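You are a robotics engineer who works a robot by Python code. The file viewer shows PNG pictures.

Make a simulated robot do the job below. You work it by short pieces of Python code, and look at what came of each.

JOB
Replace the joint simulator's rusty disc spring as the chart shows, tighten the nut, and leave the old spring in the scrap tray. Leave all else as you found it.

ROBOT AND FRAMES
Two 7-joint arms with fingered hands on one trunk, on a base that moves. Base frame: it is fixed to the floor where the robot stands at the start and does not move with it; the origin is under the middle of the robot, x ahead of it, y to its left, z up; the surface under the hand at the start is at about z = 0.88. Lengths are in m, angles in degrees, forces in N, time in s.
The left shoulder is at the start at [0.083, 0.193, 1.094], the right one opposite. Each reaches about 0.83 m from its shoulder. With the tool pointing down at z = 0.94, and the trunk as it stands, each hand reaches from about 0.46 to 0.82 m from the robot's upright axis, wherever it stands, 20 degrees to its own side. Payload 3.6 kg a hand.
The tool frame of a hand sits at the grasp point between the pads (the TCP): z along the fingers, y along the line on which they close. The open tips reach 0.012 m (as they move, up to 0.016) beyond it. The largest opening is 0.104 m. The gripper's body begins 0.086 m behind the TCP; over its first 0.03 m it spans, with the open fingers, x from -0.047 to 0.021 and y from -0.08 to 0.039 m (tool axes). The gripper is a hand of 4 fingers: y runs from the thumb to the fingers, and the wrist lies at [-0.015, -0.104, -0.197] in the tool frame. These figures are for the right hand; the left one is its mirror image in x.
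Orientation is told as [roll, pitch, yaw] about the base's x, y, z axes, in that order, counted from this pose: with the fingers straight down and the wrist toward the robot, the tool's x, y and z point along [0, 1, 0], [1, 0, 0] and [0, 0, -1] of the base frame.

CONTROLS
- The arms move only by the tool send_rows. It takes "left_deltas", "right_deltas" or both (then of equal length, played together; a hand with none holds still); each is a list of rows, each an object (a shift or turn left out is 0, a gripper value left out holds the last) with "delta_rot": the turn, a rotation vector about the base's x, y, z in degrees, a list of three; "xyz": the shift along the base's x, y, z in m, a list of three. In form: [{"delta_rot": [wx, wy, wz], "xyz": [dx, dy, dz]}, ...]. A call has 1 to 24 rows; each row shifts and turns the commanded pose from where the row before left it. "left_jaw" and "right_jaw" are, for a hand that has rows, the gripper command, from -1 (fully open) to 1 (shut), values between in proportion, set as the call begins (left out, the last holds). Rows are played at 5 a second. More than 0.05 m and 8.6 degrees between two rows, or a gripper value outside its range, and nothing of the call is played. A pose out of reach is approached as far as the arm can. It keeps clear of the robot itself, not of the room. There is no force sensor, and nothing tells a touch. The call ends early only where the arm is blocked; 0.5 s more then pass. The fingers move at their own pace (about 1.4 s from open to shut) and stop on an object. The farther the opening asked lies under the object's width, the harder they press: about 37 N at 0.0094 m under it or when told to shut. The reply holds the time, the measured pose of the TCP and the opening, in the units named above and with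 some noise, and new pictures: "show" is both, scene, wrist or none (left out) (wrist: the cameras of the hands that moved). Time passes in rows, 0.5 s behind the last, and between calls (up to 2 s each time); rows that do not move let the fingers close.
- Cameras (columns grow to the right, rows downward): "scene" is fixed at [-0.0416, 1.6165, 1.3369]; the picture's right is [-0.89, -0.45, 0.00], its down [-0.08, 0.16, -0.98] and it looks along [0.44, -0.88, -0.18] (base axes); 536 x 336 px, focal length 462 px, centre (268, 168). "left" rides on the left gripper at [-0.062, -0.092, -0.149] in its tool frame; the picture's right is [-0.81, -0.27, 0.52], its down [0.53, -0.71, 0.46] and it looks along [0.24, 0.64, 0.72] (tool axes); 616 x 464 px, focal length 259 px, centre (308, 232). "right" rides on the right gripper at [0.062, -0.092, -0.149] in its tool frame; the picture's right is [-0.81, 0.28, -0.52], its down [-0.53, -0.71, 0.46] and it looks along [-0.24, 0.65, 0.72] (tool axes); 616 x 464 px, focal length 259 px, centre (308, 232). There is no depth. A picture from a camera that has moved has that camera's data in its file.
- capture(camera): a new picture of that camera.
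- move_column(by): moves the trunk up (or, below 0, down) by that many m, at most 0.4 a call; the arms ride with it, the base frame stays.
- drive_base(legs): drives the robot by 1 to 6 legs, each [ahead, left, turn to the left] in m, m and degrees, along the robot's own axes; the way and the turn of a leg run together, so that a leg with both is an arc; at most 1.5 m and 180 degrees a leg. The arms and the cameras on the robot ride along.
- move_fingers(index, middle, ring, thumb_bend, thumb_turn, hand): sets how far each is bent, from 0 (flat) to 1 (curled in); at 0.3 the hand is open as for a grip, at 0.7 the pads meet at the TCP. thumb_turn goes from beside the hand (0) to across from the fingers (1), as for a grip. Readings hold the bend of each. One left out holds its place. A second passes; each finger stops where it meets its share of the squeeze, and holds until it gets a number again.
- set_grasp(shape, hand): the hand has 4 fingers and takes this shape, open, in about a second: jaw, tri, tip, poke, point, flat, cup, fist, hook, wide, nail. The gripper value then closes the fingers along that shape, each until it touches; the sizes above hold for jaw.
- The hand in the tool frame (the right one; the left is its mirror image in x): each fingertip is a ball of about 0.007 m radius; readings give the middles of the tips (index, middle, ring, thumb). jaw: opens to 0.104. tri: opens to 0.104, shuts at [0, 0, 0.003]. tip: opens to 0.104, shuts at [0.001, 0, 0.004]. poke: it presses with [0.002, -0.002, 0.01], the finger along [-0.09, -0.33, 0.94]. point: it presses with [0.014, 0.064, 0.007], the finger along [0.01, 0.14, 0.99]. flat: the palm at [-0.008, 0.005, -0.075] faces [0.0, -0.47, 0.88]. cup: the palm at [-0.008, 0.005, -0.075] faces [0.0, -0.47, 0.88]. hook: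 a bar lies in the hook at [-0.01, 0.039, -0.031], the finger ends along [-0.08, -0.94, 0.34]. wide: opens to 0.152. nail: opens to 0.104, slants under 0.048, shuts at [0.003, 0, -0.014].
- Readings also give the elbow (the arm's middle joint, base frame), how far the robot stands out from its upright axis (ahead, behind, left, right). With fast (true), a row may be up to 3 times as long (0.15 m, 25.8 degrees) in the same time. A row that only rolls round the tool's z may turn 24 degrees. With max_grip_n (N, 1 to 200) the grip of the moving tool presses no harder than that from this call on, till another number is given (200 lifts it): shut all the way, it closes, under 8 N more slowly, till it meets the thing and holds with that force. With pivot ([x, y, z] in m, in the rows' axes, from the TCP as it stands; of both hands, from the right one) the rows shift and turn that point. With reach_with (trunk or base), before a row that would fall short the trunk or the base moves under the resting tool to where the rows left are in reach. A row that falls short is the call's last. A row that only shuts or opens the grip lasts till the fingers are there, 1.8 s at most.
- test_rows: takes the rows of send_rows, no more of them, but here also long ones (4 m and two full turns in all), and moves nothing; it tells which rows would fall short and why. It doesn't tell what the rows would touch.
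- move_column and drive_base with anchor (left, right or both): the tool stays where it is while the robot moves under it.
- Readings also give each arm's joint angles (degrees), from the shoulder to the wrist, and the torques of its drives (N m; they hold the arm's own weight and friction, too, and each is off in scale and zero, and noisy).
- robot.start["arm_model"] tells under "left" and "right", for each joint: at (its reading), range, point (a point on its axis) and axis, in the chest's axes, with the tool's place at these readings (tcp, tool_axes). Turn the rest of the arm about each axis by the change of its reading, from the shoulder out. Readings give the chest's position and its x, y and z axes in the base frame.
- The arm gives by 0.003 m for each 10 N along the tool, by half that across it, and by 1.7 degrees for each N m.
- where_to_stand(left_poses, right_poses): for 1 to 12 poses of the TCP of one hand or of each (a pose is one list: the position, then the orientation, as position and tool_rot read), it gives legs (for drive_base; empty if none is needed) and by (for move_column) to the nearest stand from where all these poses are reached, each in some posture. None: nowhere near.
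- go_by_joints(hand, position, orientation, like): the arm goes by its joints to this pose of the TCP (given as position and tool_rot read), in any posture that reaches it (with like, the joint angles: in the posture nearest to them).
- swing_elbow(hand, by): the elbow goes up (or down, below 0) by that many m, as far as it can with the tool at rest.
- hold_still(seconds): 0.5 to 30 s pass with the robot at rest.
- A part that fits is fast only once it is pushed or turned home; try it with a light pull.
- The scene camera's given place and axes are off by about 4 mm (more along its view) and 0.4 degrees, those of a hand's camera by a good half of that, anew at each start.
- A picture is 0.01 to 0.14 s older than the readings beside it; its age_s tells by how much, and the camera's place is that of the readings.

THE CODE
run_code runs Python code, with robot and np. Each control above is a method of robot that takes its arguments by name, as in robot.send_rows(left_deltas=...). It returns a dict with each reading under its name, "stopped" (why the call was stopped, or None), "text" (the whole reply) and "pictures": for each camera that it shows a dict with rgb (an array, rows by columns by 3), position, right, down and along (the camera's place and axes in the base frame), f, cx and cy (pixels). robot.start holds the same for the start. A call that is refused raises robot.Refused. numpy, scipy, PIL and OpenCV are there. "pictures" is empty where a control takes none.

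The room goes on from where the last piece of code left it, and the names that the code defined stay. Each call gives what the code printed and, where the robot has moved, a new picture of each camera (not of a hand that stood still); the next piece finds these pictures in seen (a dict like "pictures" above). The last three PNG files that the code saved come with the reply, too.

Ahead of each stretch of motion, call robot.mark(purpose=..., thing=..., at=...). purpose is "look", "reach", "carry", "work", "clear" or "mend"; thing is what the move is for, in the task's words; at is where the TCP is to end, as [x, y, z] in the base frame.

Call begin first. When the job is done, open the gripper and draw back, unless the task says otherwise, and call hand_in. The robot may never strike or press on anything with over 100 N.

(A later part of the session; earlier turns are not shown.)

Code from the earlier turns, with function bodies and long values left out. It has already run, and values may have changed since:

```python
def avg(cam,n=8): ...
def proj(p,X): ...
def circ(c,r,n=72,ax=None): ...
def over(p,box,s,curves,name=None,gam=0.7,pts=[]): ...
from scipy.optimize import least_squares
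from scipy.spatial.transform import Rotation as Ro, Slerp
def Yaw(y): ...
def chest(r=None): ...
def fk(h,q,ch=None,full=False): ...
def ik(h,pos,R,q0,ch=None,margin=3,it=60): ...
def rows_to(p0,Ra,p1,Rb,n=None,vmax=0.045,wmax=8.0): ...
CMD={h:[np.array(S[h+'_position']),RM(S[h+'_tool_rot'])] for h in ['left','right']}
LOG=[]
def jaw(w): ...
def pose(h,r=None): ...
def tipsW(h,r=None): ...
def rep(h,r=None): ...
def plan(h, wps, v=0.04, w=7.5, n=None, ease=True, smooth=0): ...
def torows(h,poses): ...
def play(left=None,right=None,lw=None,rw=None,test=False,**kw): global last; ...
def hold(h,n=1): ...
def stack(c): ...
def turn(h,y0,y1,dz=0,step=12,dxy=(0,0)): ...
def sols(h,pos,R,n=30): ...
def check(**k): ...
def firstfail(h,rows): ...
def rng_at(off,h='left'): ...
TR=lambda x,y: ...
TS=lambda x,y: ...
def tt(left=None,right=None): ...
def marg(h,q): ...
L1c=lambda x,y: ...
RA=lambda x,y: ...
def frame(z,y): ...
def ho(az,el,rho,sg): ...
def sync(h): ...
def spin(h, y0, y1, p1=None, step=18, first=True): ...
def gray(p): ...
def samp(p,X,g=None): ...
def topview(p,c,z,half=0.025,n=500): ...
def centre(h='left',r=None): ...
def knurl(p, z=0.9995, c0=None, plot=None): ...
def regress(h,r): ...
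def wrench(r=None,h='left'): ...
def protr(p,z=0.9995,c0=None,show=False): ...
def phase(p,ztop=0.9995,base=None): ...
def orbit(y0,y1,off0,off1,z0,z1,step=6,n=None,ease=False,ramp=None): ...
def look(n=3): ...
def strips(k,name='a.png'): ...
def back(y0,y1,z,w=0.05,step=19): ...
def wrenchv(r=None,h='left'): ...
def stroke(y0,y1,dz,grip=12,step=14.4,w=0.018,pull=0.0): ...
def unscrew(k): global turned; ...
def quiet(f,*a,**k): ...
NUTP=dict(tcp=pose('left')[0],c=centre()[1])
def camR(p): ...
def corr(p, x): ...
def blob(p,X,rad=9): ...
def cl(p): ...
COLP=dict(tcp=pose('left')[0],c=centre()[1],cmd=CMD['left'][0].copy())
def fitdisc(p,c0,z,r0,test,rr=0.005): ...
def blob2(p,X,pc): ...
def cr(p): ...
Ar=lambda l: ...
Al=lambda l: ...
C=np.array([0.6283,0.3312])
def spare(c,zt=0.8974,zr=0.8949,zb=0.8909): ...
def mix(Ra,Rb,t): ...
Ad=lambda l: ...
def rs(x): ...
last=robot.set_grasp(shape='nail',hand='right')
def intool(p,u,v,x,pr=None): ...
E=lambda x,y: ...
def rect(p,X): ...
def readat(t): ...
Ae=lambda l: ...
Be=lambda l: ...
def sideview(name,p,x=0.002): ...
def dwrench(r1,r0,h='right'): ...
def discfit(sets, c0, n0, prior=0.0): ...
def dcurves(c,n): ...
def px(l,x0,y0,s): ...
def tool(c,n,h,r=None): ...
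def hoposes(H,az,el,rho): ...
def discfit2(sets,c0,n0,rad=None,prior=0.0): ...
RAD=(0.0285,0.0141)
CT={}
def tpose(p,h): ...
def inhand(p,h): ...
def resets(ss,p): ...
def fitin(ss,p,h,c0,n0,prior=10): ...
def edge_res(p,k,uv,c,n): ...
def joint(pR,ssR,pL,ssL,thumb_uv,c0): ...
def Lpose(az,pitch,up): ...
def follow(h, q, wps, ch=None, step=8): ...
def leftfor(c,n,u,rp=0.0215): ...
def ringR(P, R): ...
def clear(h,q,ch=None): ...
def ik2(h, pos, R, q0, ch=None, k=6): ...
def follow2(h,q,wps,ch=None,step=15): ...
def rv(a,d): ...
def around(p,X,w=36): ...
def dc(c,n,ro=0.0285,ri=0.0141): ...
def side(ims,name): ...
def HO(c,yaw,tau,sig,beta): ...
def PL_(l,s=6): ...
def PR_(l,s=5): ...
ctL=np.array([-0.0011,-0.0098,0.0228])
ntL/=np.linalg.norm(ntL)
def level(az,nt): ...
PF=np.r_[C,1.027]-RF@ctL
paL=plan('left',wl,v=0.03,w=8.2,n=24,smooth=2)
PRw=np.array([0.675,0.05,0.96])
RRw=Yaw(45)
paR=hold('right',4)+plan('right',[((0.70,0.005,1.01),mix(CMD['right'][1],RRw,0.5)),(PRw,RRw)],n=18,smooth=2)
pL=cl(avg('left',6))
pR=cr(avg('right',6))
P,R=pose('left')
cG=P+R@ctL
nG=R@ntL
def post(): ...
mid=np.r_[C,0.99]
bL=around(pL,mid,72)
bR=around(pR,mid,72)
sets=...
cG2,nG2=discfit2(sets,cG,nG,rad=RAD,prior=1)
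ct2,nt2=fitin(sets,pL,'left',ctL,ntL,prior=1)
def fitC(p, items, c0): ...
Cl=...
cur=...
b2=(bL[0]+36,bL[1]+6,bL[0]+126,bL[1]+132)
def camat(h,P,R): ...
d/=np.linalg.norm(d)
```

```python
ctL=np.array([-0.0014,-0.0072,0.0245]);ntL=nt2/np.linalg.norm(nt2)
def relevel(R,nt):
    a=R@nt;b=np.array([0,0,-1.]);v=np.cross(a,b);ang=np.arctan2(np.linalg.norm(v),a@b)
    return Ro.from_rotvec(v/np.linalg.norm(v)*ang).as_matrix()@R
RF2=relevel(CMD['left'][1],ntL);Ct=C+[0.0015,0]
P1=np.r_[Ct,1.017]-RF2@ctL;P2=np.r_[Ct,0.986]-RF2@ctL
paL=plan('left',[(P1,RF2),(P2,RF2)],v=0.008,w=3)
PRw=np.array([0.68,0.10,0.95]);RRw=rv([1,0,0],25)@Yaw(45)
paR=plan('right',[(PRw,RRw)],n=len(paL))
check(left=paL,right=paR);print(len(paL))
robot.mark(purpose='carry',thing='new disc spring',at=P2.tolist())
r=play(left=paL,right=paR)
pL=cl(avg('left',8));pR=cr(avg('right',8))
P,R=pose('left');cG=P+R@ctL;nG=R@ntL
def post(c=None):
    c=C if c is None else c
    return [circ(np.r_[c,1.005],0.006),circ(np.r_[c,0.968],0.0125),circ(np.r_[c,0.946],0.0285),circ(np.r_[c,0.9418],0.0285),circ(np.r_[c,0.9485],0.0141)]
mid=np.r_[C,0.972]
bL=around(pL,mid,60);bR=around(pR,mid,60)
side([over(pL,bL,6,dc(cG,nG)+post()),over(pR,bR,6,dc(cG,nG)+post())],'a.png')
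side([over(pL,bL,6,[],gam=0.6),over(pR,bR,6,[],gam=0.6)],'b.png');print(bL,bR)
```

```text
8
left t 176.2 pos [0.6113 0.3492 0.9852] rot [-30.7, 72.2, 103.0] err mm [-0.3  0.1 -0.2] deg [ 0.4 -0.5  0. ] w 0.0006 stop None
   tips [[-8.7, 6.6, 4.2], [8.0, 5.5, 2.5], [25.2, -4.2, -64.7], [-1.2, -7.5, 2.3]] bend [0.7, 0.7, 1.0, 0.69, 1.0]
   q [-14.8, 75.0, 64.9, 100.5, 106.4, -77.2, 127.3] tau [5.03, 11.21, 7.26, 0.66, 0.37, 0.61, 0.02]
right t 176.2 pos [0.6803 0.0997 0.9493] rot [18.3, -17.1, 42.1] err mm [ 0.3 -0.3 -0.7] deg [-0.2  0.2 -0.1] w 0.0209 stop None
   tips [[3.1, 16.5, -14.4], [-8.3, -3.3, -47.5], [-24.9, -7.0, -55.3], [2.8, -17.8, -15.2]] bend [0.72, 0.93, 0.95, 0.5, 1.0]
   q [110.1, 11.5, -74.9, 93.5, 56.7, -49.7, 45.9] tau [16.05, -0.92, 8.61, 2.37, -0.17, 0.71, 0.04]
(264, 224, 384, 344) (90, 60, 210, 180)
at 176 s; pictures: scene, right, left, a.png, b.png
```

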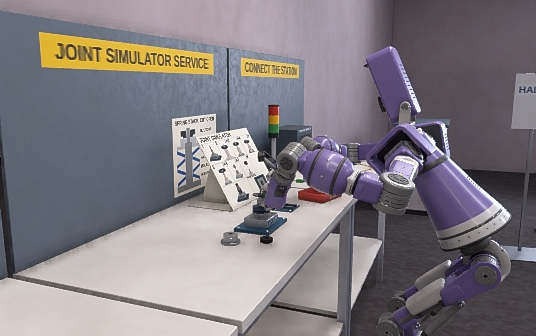

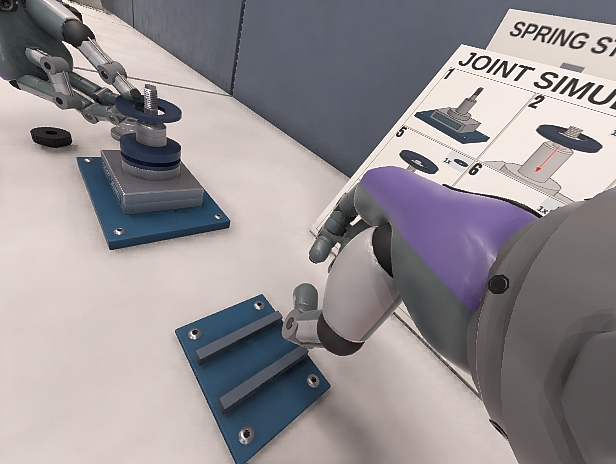

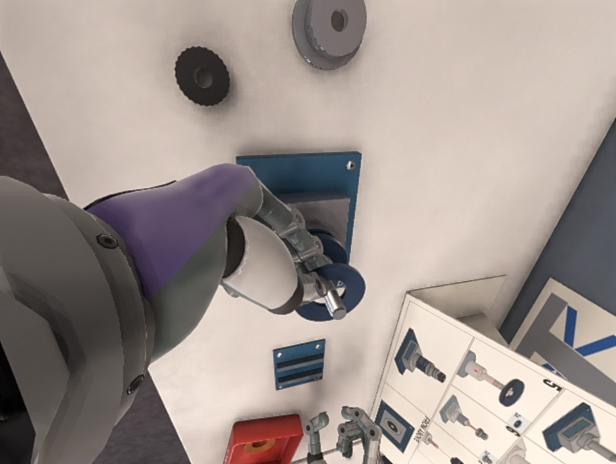

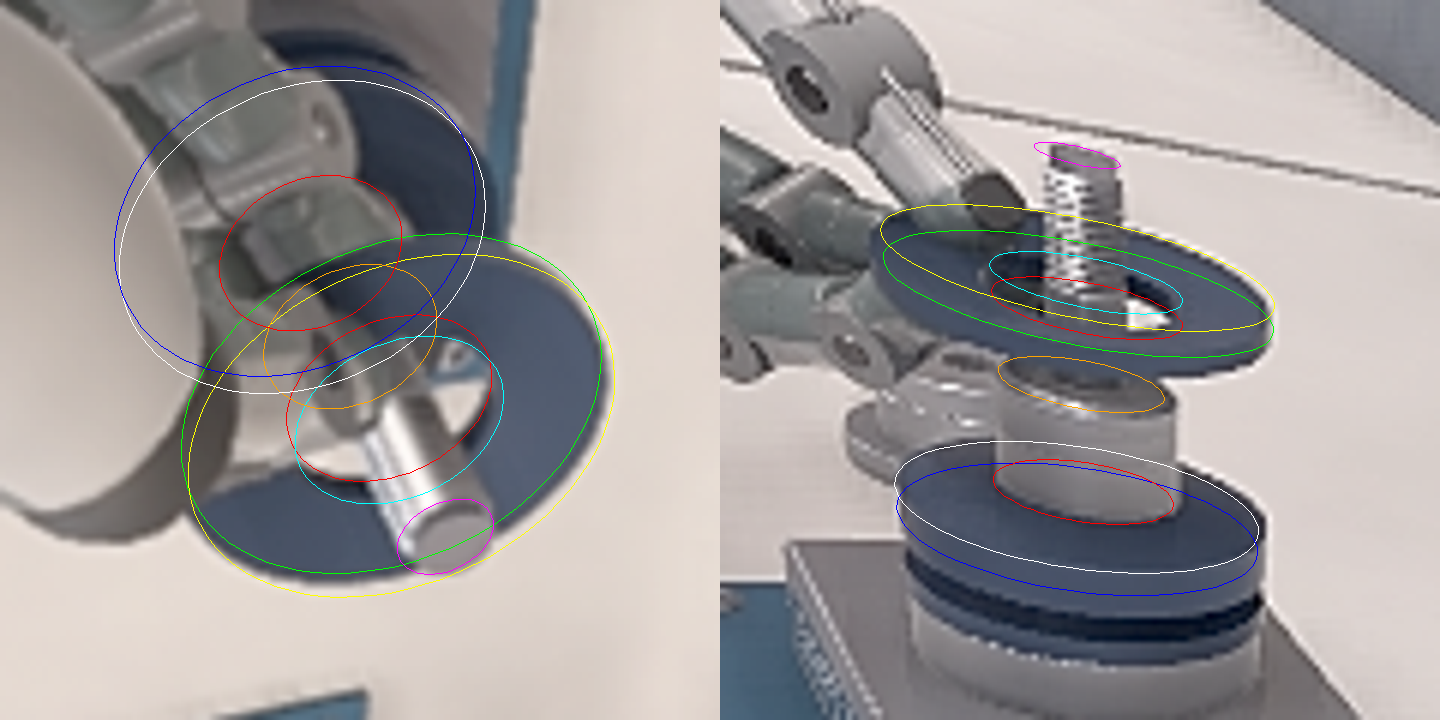

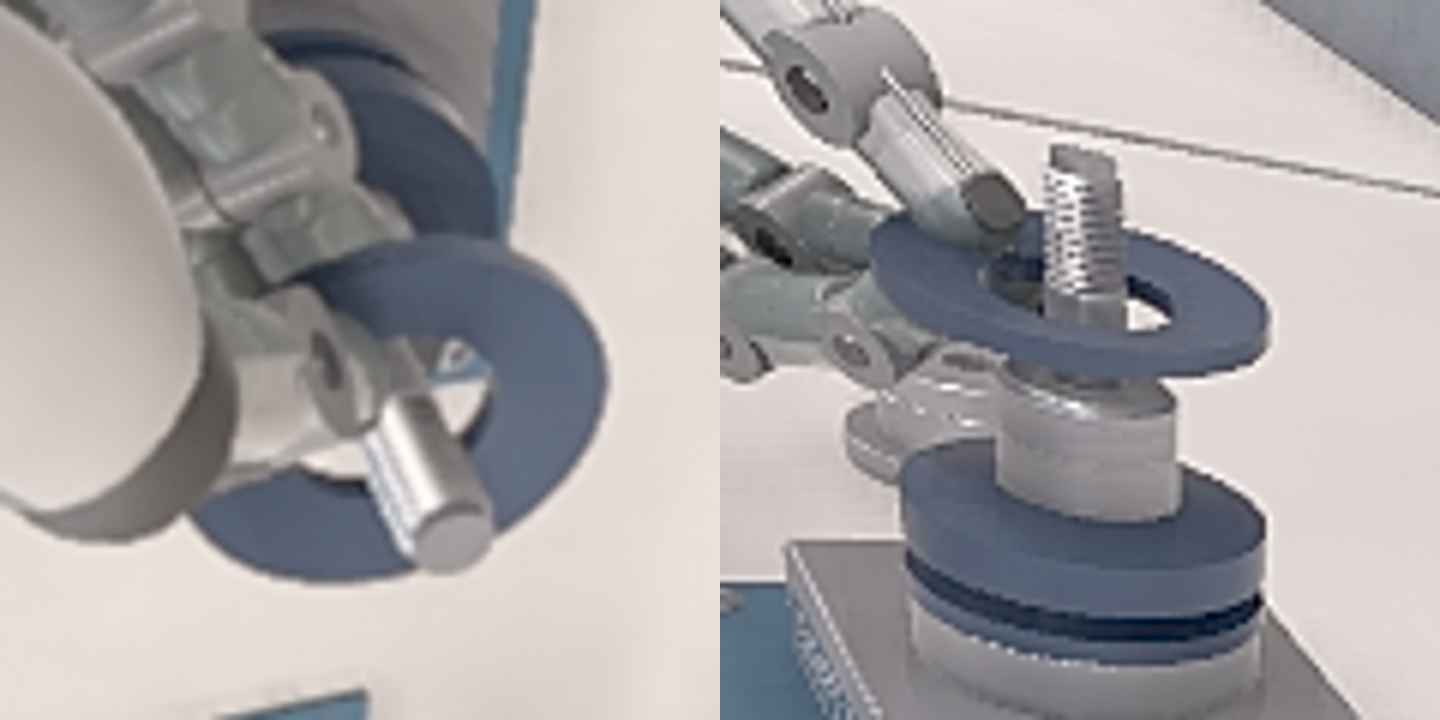

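```python
def cres(p,cv3,uv):
    cv=proj(p,cv3);a,b=cv[:-1],cv[1:];d=b-a;o=[]
    for q in uv:
        t=np.clip(((q-a)*d).sum(1)/(d*d).sum(1),0,1);e=np.array(q)-(a+d*t[:,None]);i=np.argmin((e*e).sum(1))
        o.append(np.linalg.norm(e[i])*np.sign(d[i,0]*e[i,1]-d[i,1]*e[i,0]))
    return o
def register(p,items,pts=(),w=0.25):
    # shifts the camera so that the post's features fit; returns the corrected picture
    def mk(x): q=dict(p);q['position']=p['position']+x*1e-3;return q
    def res(x):
        q=mk(x);o=[]
        for z,rr,uv in items:o+=cres(q,circ(np.r_[C,z],rr,360),uv)
        for X,uv in pts:o+=list(1.5*(proj(q,np.array(X))-uv))
        return np.r_[o,w*x]
    s=least_squares(res,np.zeros(3));print('   camera shift mm',np.round(s.x,1),'rms',round(s.fun.std(),2));return mk(s.x)
def PR_(l,s=6): return px([(x-720,y) for x,y in l],bR[0],bR[1],s)
itR=[(0.946,0.0285,PR_([(902,475),(1266,525),(960,442),(1220,482)])),(0.9418,0.0285,PR_([(960,590),(1050,612),(1130,616),(1200,610)])),(0.9485,0.0141,PR_([(1000,478),(1050,508),(1120,521),(1170,515)]))]
qR=register(pR,itR,[(np.r_[C,1.005],PR_([(1083,156)])[0])])
itL=[(0.9418,0.0285,PL_([(330,55),(400,64)])),(0.946,0.0285,PL_([(498,205)]))]
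qL=register(pL,itL,[(np.r_[C,1.005],PL_([(452,541)])[0])])
sets=[(qR,'rimb',PR_([(900,212),(1160,233),(1220,260),(1268,305),(920,298),(1000,327),(1100,348),(1200,350)])),
      (qR,'rimt',PR_([(880,290),(930,332),(1000,356),(1180,378),(1250,365)])),
      (qR,'holeb',PR_([(980,275),(1010,254),(1150,282),(1173,310),(1130,331),(1080,327),(1020,312)])),
      (qL,'rimt',PL_([(370,243),(440,234),(510,246),(560,275)])),(qL,'rimb',PL_([(608,370),(595,440),(550,505),(410,572),(340,583),(270,572),(210,535)])),
      (qL,'holeb',PL_([(420,336),(460,340)])),(qL,'hole',PL_([(490,390),(470,425),(345,478),(310,470)]))]
cG2,nG2=discfit2(sets,cG,nG,rad=RAD,prior=1);print('ring - axis mm',np.round((cG2[:2]-C)*1000,1),'z',cG2[2],'n',nG2)
side([over(qL,bL,6,dc(cG2,nG2)+post()),over(qR,bR,6,dc(cG2,nG2)+post())],'a.png')
```

```text
camera shift mm [ 0.9  7.8 -1.8] rms 1.46
   camera shift mm [ 0.9 -3.6 -3.7] rms 0.66
   fit rms 0.52 radii 0.0286 0.014
ring - axis mm [-0.6 -0.2] z 0.9847305689401542 n [ 0.0489  0.081  -0.9955]
at 176 s; pictures: a.png
```

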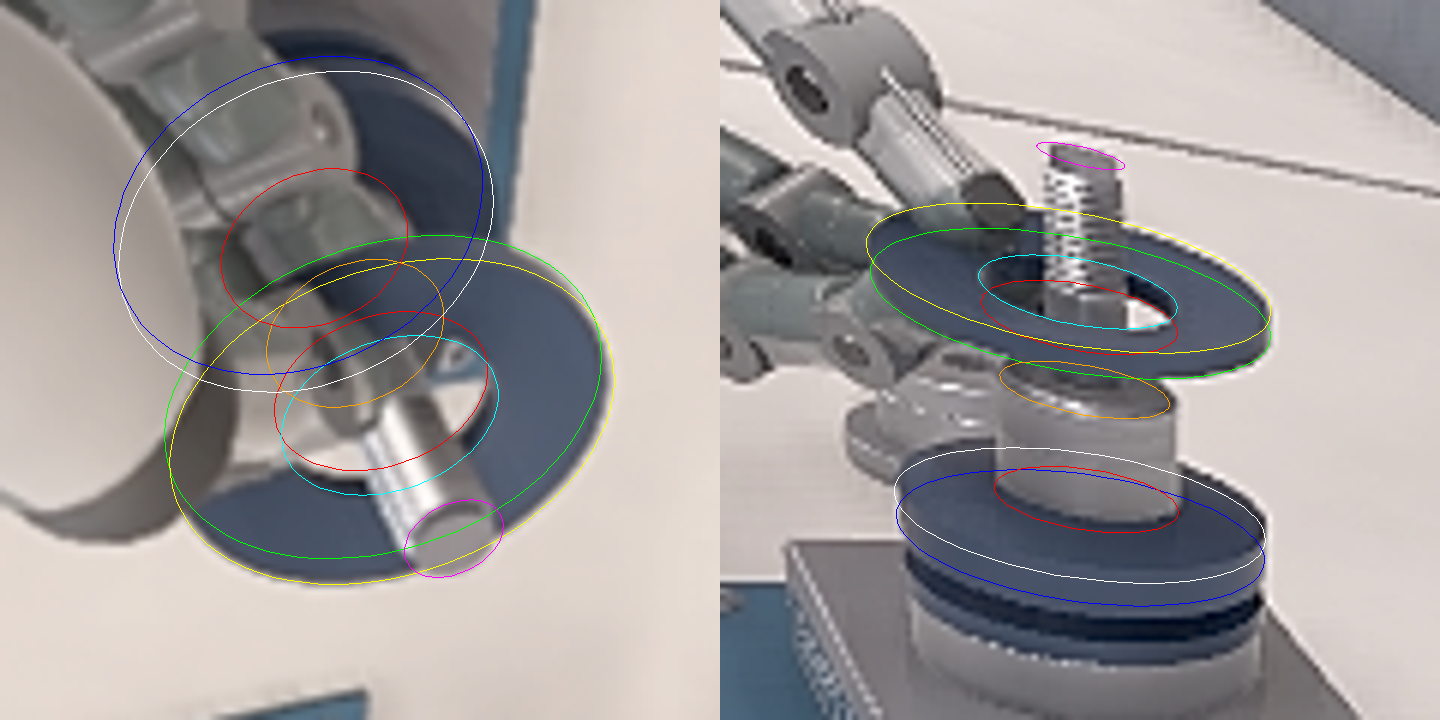

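```python
def post(c=None):
    c=C if c is None else c
    return [circ(np.r_[c,1.005],0.005),circ(np.r_[c,0.968],0.0125),circ(np.r_[c,0.946],0.0285),circ(np.r_[c,0.9376],0.0285),circ(np.r_[c,0.9485],0.0141)]
itR[1]=(0.9376,)+itR[1][1:];itL[0]=(0.9376,)+itL[0][1:]
qR=register(pR,itR,[(np.r_[C,1.005],PR_([(1083,156)])[0])],w=0.4)
qL=register(pL,itL,[(np.r_[C,1.005],PL_([(452,541)])[0])],w=0.4)
sets=[((qR if i<3 else qL),k,uv) for i,(_,k,uv) in enumerate(sets)]
cG2,nG2=discfit2(sets,cG,nG,rad=RAD,prior=1);print('ring - axis mm',np.round((cG2[:2]-C)*1000,1),'z',cG2[2],'n',nG2)
hb=cG2+0.0047*nG2;print('hole bottom',np.round((hb[:2]-C)*1000,1),hb[2])
side([over(qL,bL,6,dc(cG2,nG2)+post()),over(qR,bR,6,dc(cG2,nG2)+post())],'a.png')
```

```text
camera shift mm [-0.8  0.3 -0.4] rms 0.5
   camera shift mm [-0.7 -0.3 -0.9] rms 0.48
   fit rms 0.49 radii 0.0286 0.014
ring - axis mm [-0.6 -0.2] z 0.9838750843140044 n [ 0.0628  0.0734 -0.9953]
hole bottom [-0.3  0.1] 0.979197035981414
at 176 s; pictures: a.png
```

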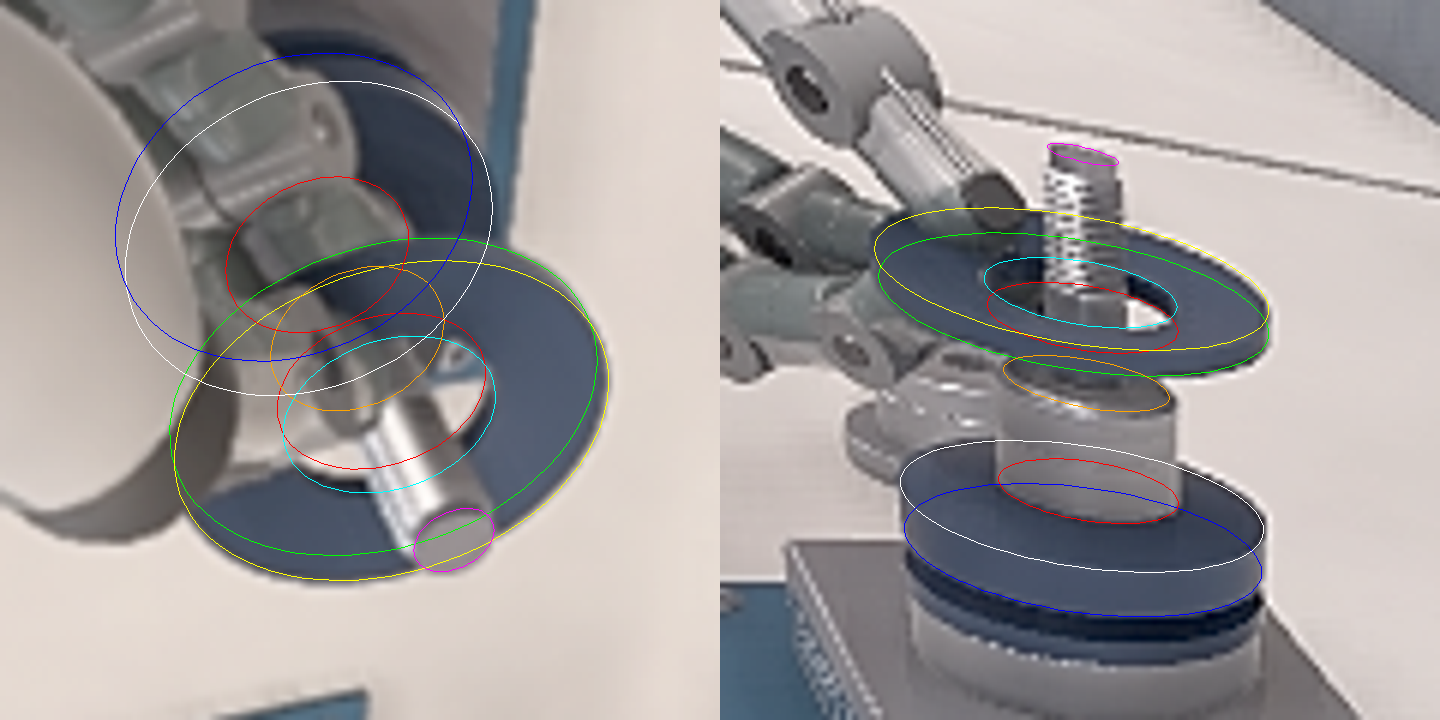

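```python
Pc,Rc=CMD['left'];Pm,Rm=pose('left')
nn=nG2*0.85+np.array([0,0,-1.])*0.15;nn/=np.linalg.norm(nn)
Q=relevel(np.eye(3),nn);RF3=Q@Rc
arm=hb-Pm
def Lat(zb,dxy=(0,0)): return Pc+arm-Q@arm+np.r_[C-hb[:2]+np.array(dxy),zb-hb[2]]
paL=plan('left',[(Lat(0.9735),RF3),(Lat(0.9695),RF3)],v=0.004,w=2)
robot.mark(purpose='carry',thing='new disc spring',at=Lat(0.9625).tolist())
check(left=paL);r=play(left=paL);r_free=r
def shot(z=0.968,n=6,w=60):
    global pL,pR,bL,bR
    pL=cl(avg('left',n));pR=cr(avg('right',n));m=np.r_[C,z];bL=around(pL,m,w);bR=(90,60,210,180) if w==60 else around(pR,m,w)
shot()
cG=np.r_[C,0.9742];nG=np.array([0,0,-1.])
side([over(pL,bL,6,dc(cG,nG)+post()),over(pR,bR,6,dc(cG,nG)+post())],'a.png')
side([over(pL,bL,6,[],gam=0.6),over(pR,bR,6,[],gam=0.6)],'b.png');print(bL,bR)
```

```text
left t 177.4 pos [0.6119 0.349  0.9744] rot [-15.7, 74.4, 117.4] err mm [-0.3 -0.4 -1.1] deg [ 0.4 -0.3  0. ] w 0.0 stop None
   tips [[-8.7, 6.6, 4.2], [8.0, 5.5, 2.5], [25.2, -4.2, -64.7], [-1.2, -7.5, 2.3]] bend [0.69, 0.7, 1.0, 0.69, 1.0]
   q [-15.0, 76.7, 62.8, 97.0, 110.2, -78.2, 127.1] tau [4.86, 10.31, 7.14, 0.96, 0.53, 0.61, -0.04]
(264, 226, 384, 346) (90, 60, 210, 180)
at 177 s; pictures: scene, left, a.png, b.png
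```

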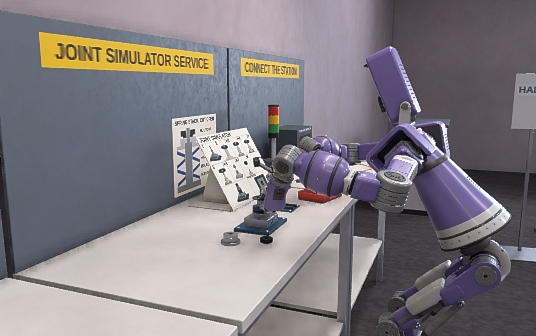

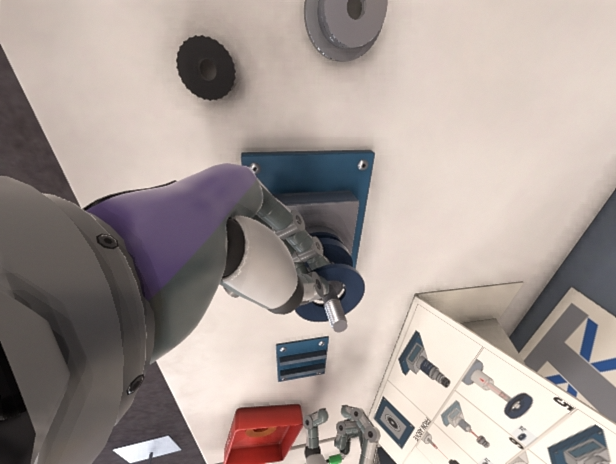

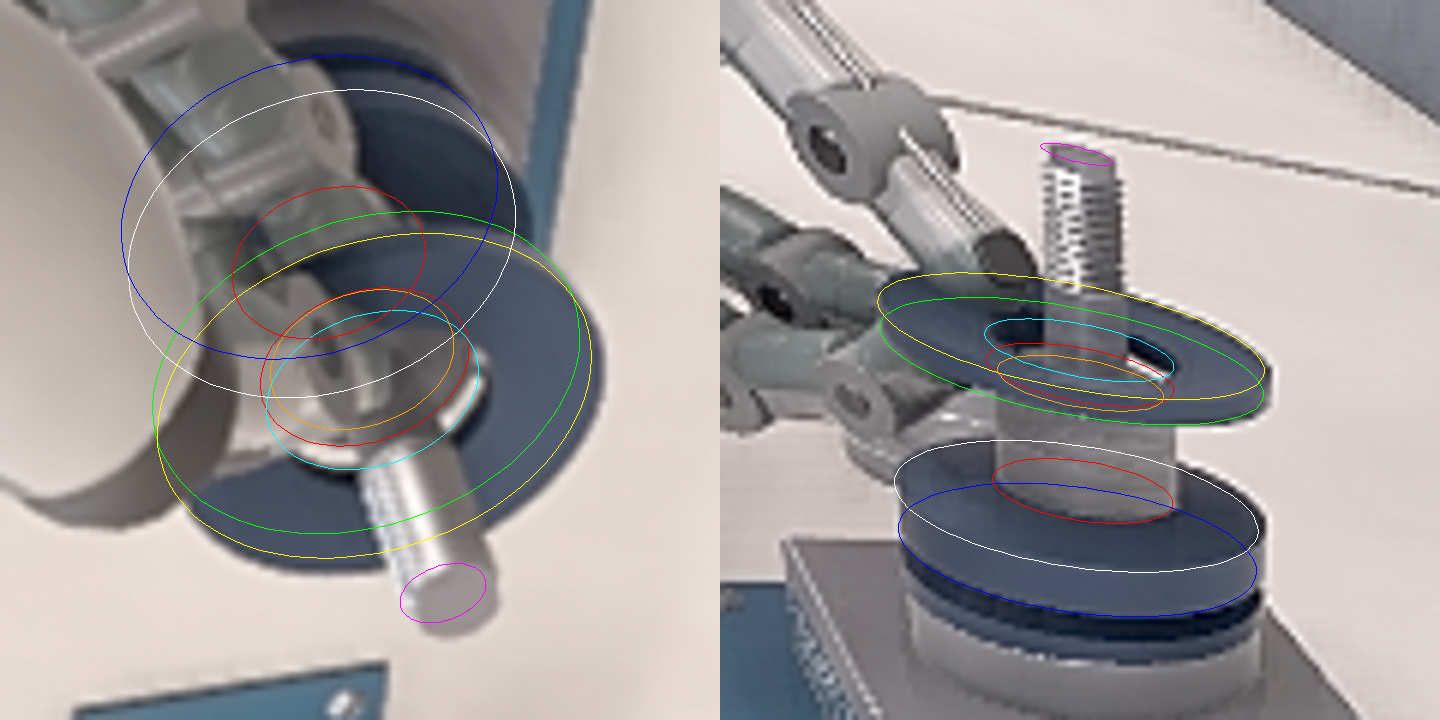

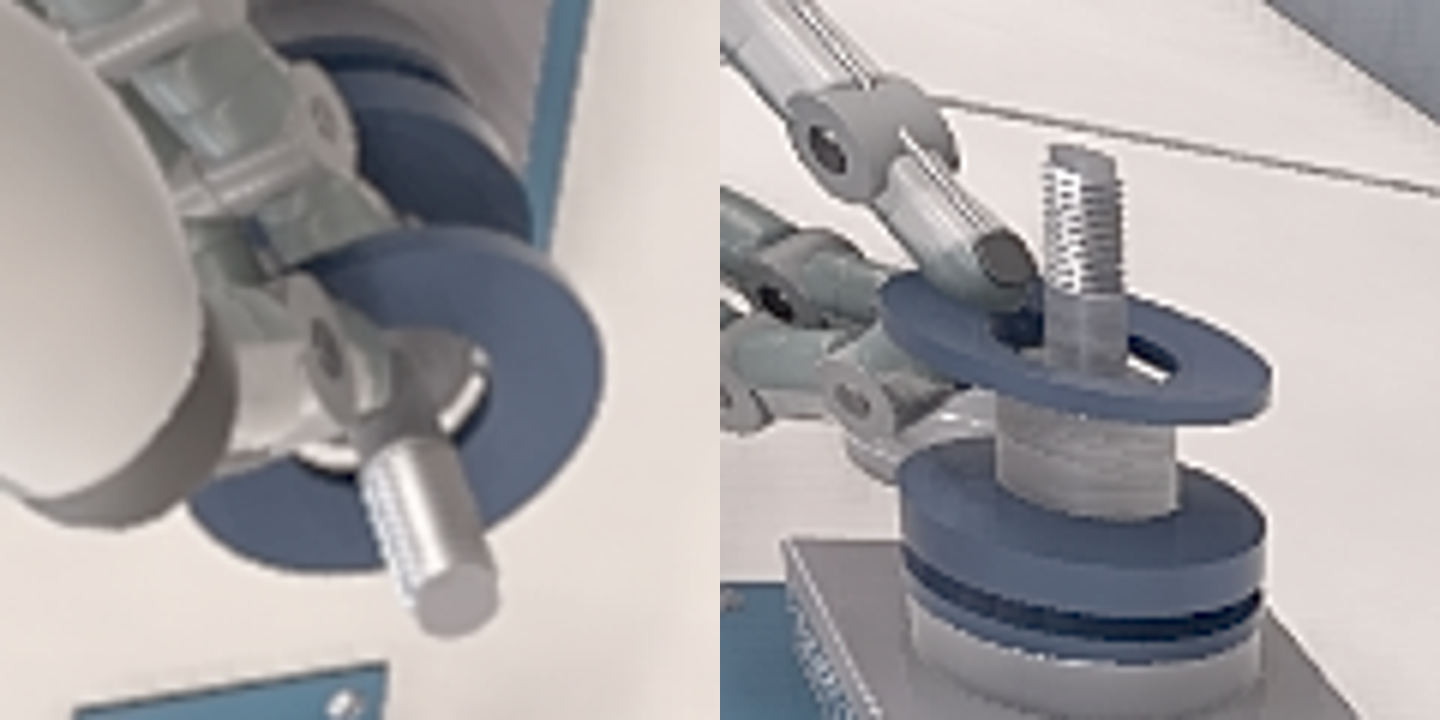

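```python
paL=[(Lat(z),RF3) for z in (0.968,0.966,0.964,0.9625)]
r=play(left=paL);dwrench(r,r_free,'left')
shot()
cG=np.r_[C,0.9672]
side([over(pL,bL,6,dc(cG,nG)+post()),over(pR,bR,6,dc(cG,nG)+post())],'a.png')
side([over(pL,bL,6,[],gam=0.6),over(pR,bR,6,[],gam=0.6)],'b.png');print(bL,bR)
```

```text
left t 178.6 pos [0.6118 0.3493 0.968 ] rot [-15.9, 74.3, 117.3] err mm [-0.4 -0.1 -0.5] deg [ 0.6 -0.3  0.1] w 0.0 stop None
   tips [[-8.7, 6.6, 4.2], [6.8, 4.5, 2.8], [25.2, -4.2, -64.7], [-1.2, -7.5, 2.3]] bend [0.69, 0.71, 1.0, 0.69, 1.0]
   q [-15.3, 76.4, 61.8, 97.1, 110.0, -77.1, 126.4] tau [4.21, 10.16, 6.2, 0.75, 0.3, 0.5, -0.05]
   dF [ 0.4 -0.5 -2.2]
(267, 234, 387, 354) (90, 60, 210, 180)
at 179 s; pictures: scene, left, a.png, b.png
```

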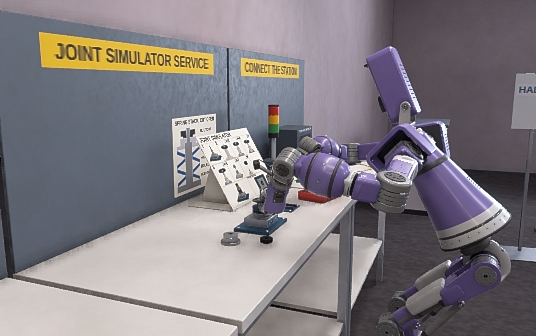

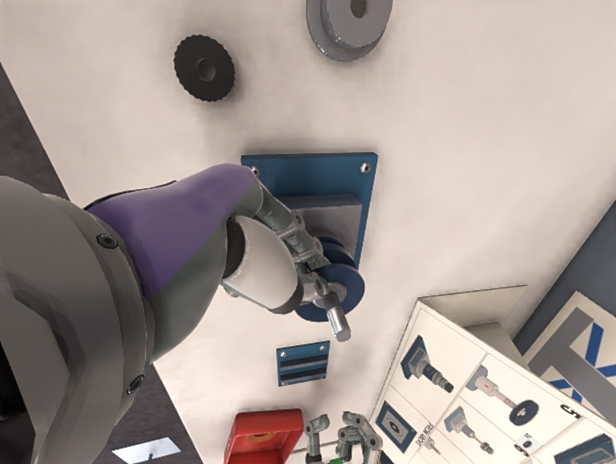

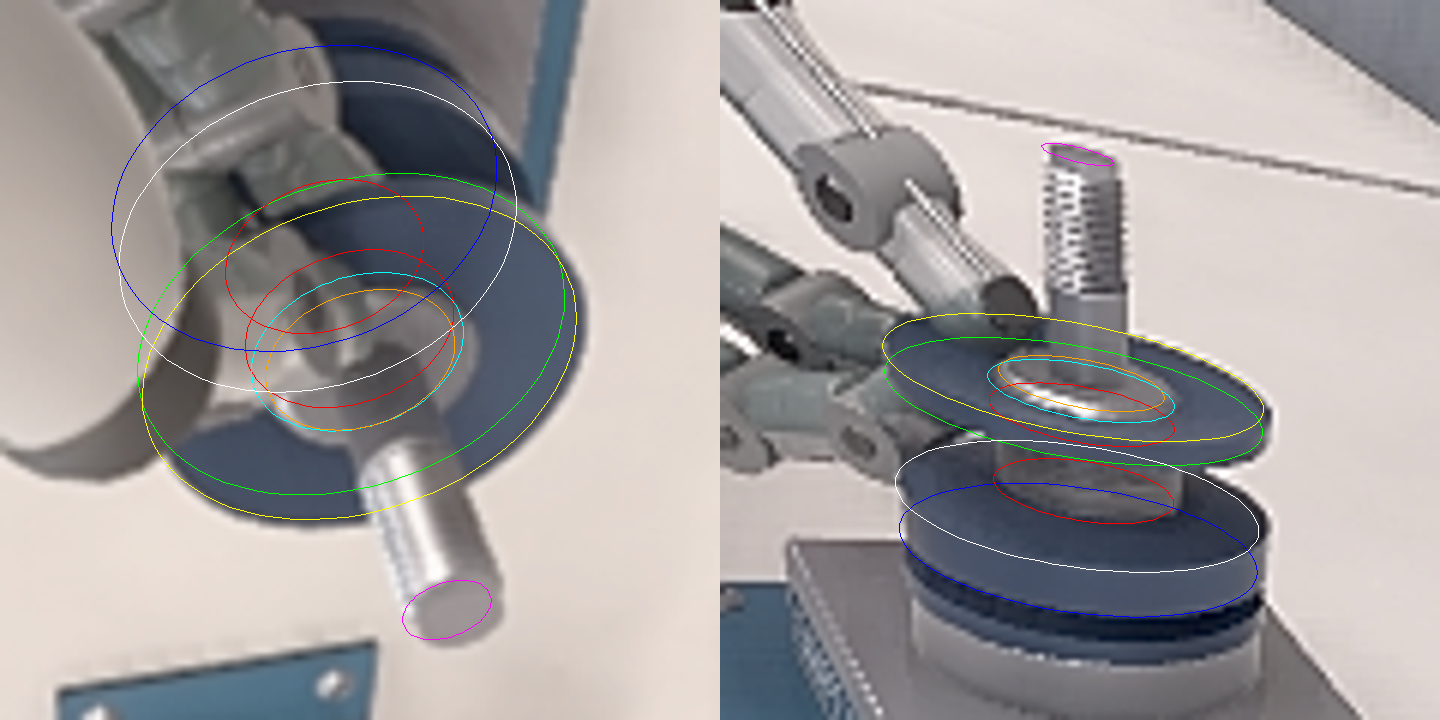

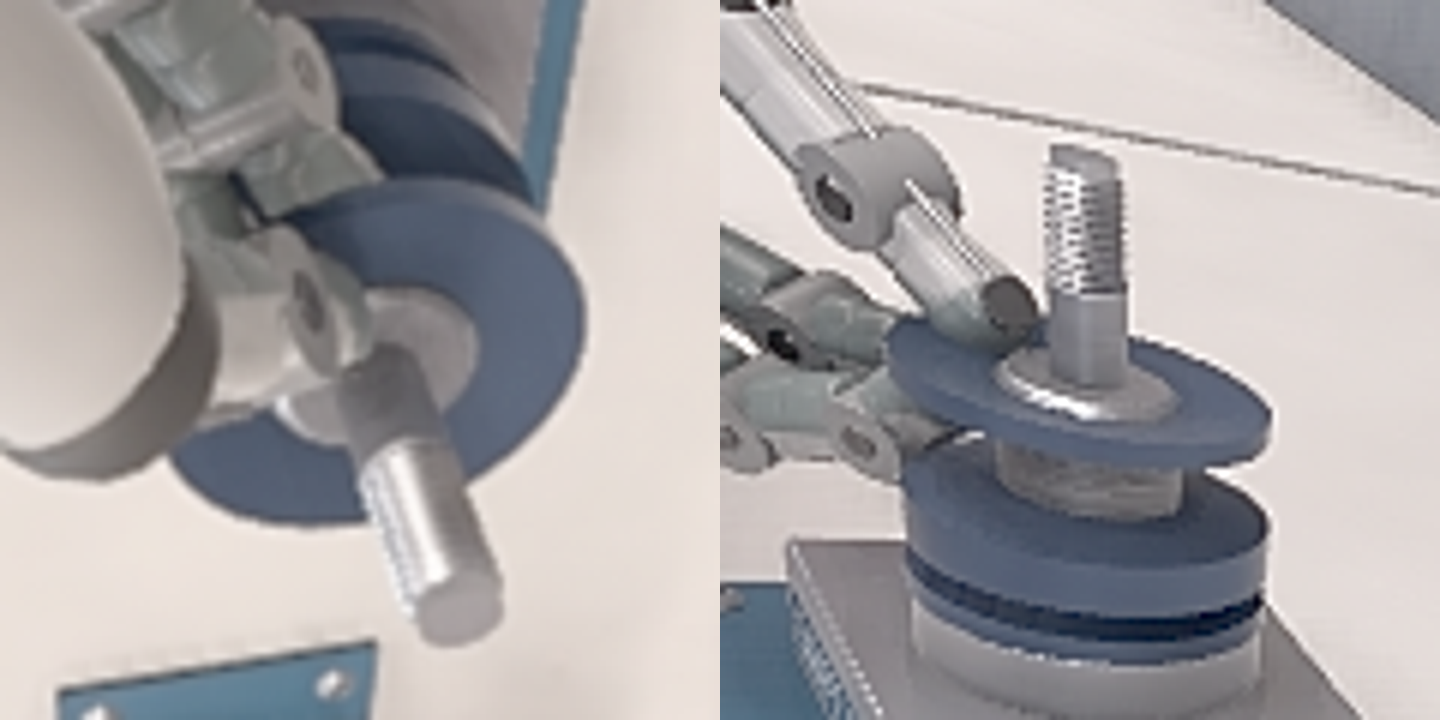

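```python
Pc0=CMD['left'][0].copy();uo=-RF3[:,2].copy();uo[2]=0;uo/=np.linalg.norm(uo);print(uo)
paL=[(Pc0+[0,0,0.0022],RF3),(Pc0+uo*0.002+[0,0,0.003],RF3)]+[(Pc0+uo*d+[0,0,z],RF3) for d,z in ((0.006,0.0025),(0.011,0.0015),(0.016,0.001),(0.022,0.001),(0.031,0.002),(0.04,0.004))]
robot.mark(purpose='clear',thing='new disc spring',at=paL[-1][0].tolist())
check(left=paL);r=play(left=paL,lw=0.009)
shot()
cG=np.r_[C,0.9532]
side([over(pL,bL,6,dc(cG,nG)+post()),over(pR,bR,6,dc(cG,nG)+post())],'a.png')
side([over(pL,bL,6,[],gam=0.6),over(pR,bR,6,[],gam=0.6)],'b.png');print(bL,bR)
```

```text
[-0.6882  0.7255  0.    ]
left t 180.7 pos [0.5842 0.3784 0.9723] rot [-16.0, 74.4, 117.2] err mm [-0.5  0.  -0.2] deg [ 0.5 -0.3  0.1] w 0.0096 stop None
   tips [[-9.3, 12.4, 4.6], [8.1, 10.3, 2.9], [25.3, -6.3, -55.5], [0.3, -11.6, 2.3]] bend [0.65, 0.67, 0.95, 0.66, 1.0]
   q [-14.2, 72.6, 65.3, 94.2, 109.3, -83.7, 122.1] tau [3.89, 11.98, 6.41, 0.91, 0.48, 0.51, -0.03]
(290, 253, 410, 373) (90, 60, 210, 180)
at 181 s; pictures: scene, left, a.png, b.png
```

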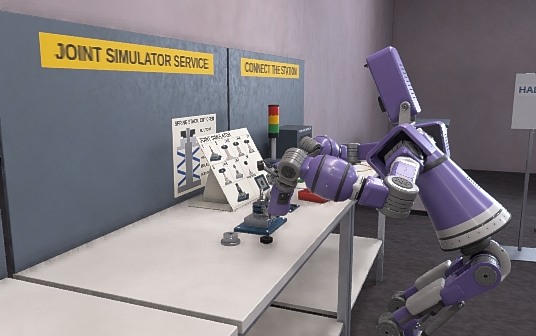

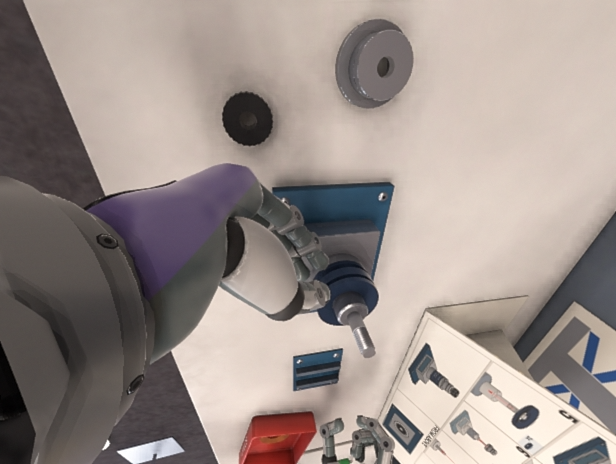

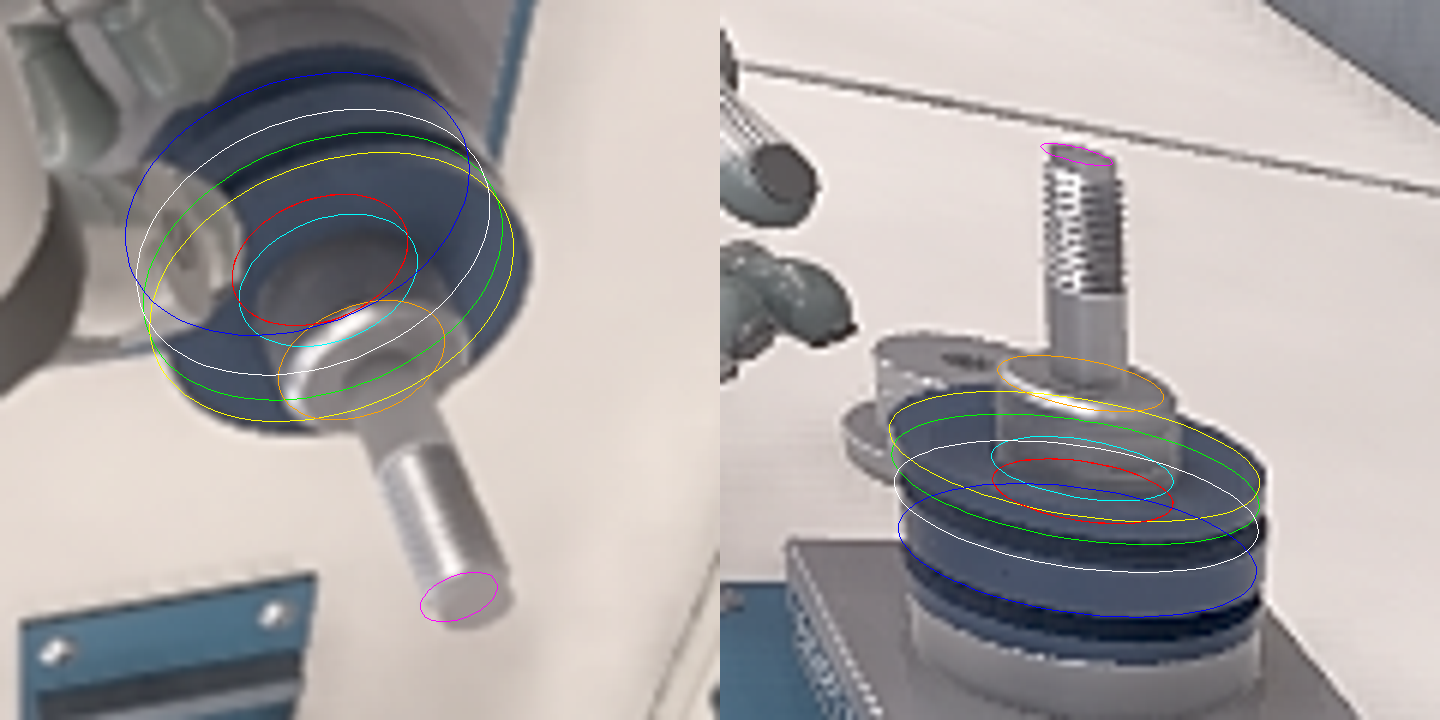

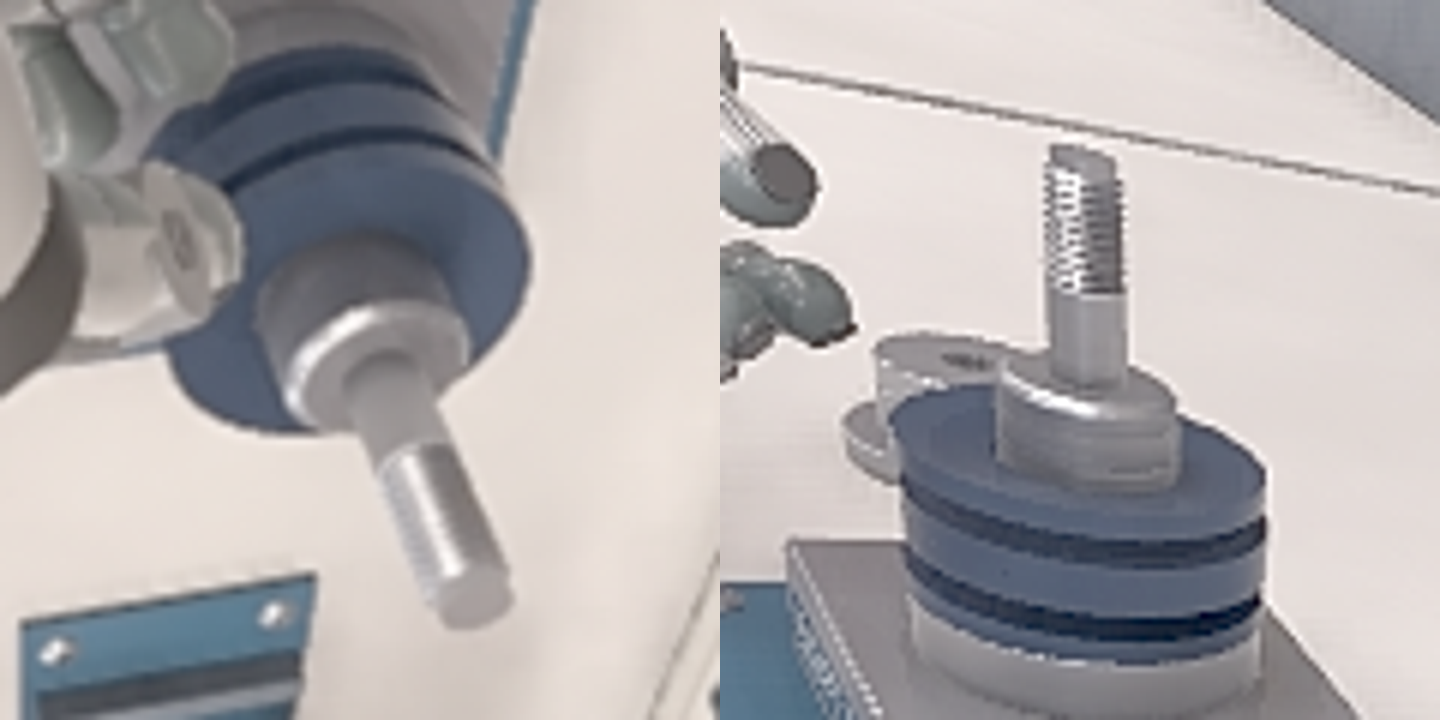

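```python
print(COLP,NUTP)
SC=np.array([0.6345,0.5145]);NC=np.array([0.5405,0.4686])
def sleeve(c,zb): return [circ(np.r_[c,zb+0.028],0.020),circ(np.r_[c,zb+0.028],0.0065),circ(np.r_[c,zb+0.007],0.0285),circ(np.r_[c,zb],0.0285)]
def nut(c,zt): return [circ(np.r_[c,zt],0.018),circ(np.r_[c,zt],0.006),circ(np.r_[c,zt-0.0115],0.018)]
side([over(pL,around(pL,np.r_[SC,0.895],60),6,sleeve(SC,0.879)),over(pL,around(pL,np.r_[NC,0.89],45),8,nut(NC,0.895))],'a.png')
for r_ in LOG:
    if 85<r_['clock']<105: print(r_['clock'],r_['left_position'],r_['left_tool_rot'],r_['left_width'],np.round(r_['left_joint angles']),np.round(np.array(r_['left_fingertips'])[[0,1,3]]*1000,1).tolist())
Pa,Ra=CMD['left'];RS=Yaw(45);print(np.degrees(Ro.from_matrix(RS@Ra.T).magnitude()))
```

```text
{'tcp': array([0.636 , 0.5149, 0.9012]), 'c': array([0.6345, 0.5145, 0.8974]), 'cmd': array([0.635 , 0.515 , 0.9005])} {'tcp': array([0.5417, 0.4684, 0.8965]), 'c': array([0.5405, 0.4686, 0.8927])}
86.5 [0.6284, 0.3293, 1.0064] [-0.2, 0.3, 144.7] 0.0287 [ -10.  140.   26.   74.  115. -109.  153.] [[-8.1, 21.1, 3.8], [9.5, 20.5, 3.9], [-0.5, -24.3, 3.3]]
87.4 [0.6297, 0.3305, 1.0116] [-0.3, 0.2, 144.7] 0.0286 [ -10.  140.   26.   74.  115. -110.  153.] [[-9.5, 20.9, 4.3], [9.5, 20.5, 3.9], [-0.5, -24.3, 3.3]]
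91.6 [0.5394, 0.4677, 0.9041] [0.1, -0.1, 44.5] 0.028 [ 70. 115. -53. 112.  69. -48.  64.] [[-9.5, 20.9, 4.3], [9.5, 20.5, 3.9], [1.0, -23.6, 2.8]]
92.4 [0.5417, 0.4684, 0.8965] [0.0, -0.4, 44.6] 0.0284 [ 69. 114. -54. 111.  67. -47.  66.] [[-8.9, 19.8, 4.5], [9.0, 20.6, 4.0], [1.0, -23.6, 2.8]]
93.7 [0.5394, 0.4721, 0.9355] [-0.3, 0.0, 44.8] 0.0632 [ 70. 117. -49. 110.  75. -51.  60.] [[-9.1, 38.9, 3.9], [8.7, 38.8, 3.8], [-0.6, -40.4, 3.6]]
95.9 [0.6264, 0.3301, 1.0145] [-0.3, 0.0, 44.8] 0.0651 [ 30. 117.   8. 114.  80. -72.  78.] [[-9.1, 38.9, 3.9], [8.7, 38.8, 3.8], [-0.6, -40.4, 3.6]]
97.1 [0.6284, 0.3299, 0.9776] [-0.3, 0.0, 44.6] 0.0651 [ 26. 114.   6. 116.  74. -70.  82.] [[-9.1, 38.9, 3.9], [8.7, 38.8, 3.8], [-0.6, -40.4, 3.6]]
98.2 [0.6289, 0.331, 0.9776] [-0.5, -0.2, 44.7] 0.0348 [ 27. 114.   6. 116.  74. -70.  82.] [[-9.3, 23.0, 3.3], [8.9, 23.2, 4.6], [0.2, -27.2, 3.1]]
100.5 [0.6302, 0.3299, 1.0433] [-0.4, 0.1, 44.8] 0.0315 [ 30. 119.  11. 111.  84. -74.  75.] [[-9.2, 22.5, 4.1], [8.9, 23.2, 4.6], [0.2, -27.2, 3.1]]
103.4 [0.636, 0.5149, 0.9012] [-0.4, -0.1, 44.5] 0.0317 [ 26.  98.  -1.  85.  72. -55.  50.] [[-9.2, 22.5, 4.1], [10.6, 22.6, 4.3], [0.2, -27.2, 3.1]]
104.7 [0.6354, 0.5142, 0.9482] [-0.3, 0.0, 44.6] 0.0786 [ 29. 101.   1.  84.  76. -60.  46.] [[-9.4, 44.7, 4.1], [8.4, 44.7, 3.6], [-0.1, -46.2, 3.1]]
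108.2693522887713
at 181 s; pictures: a.png
```

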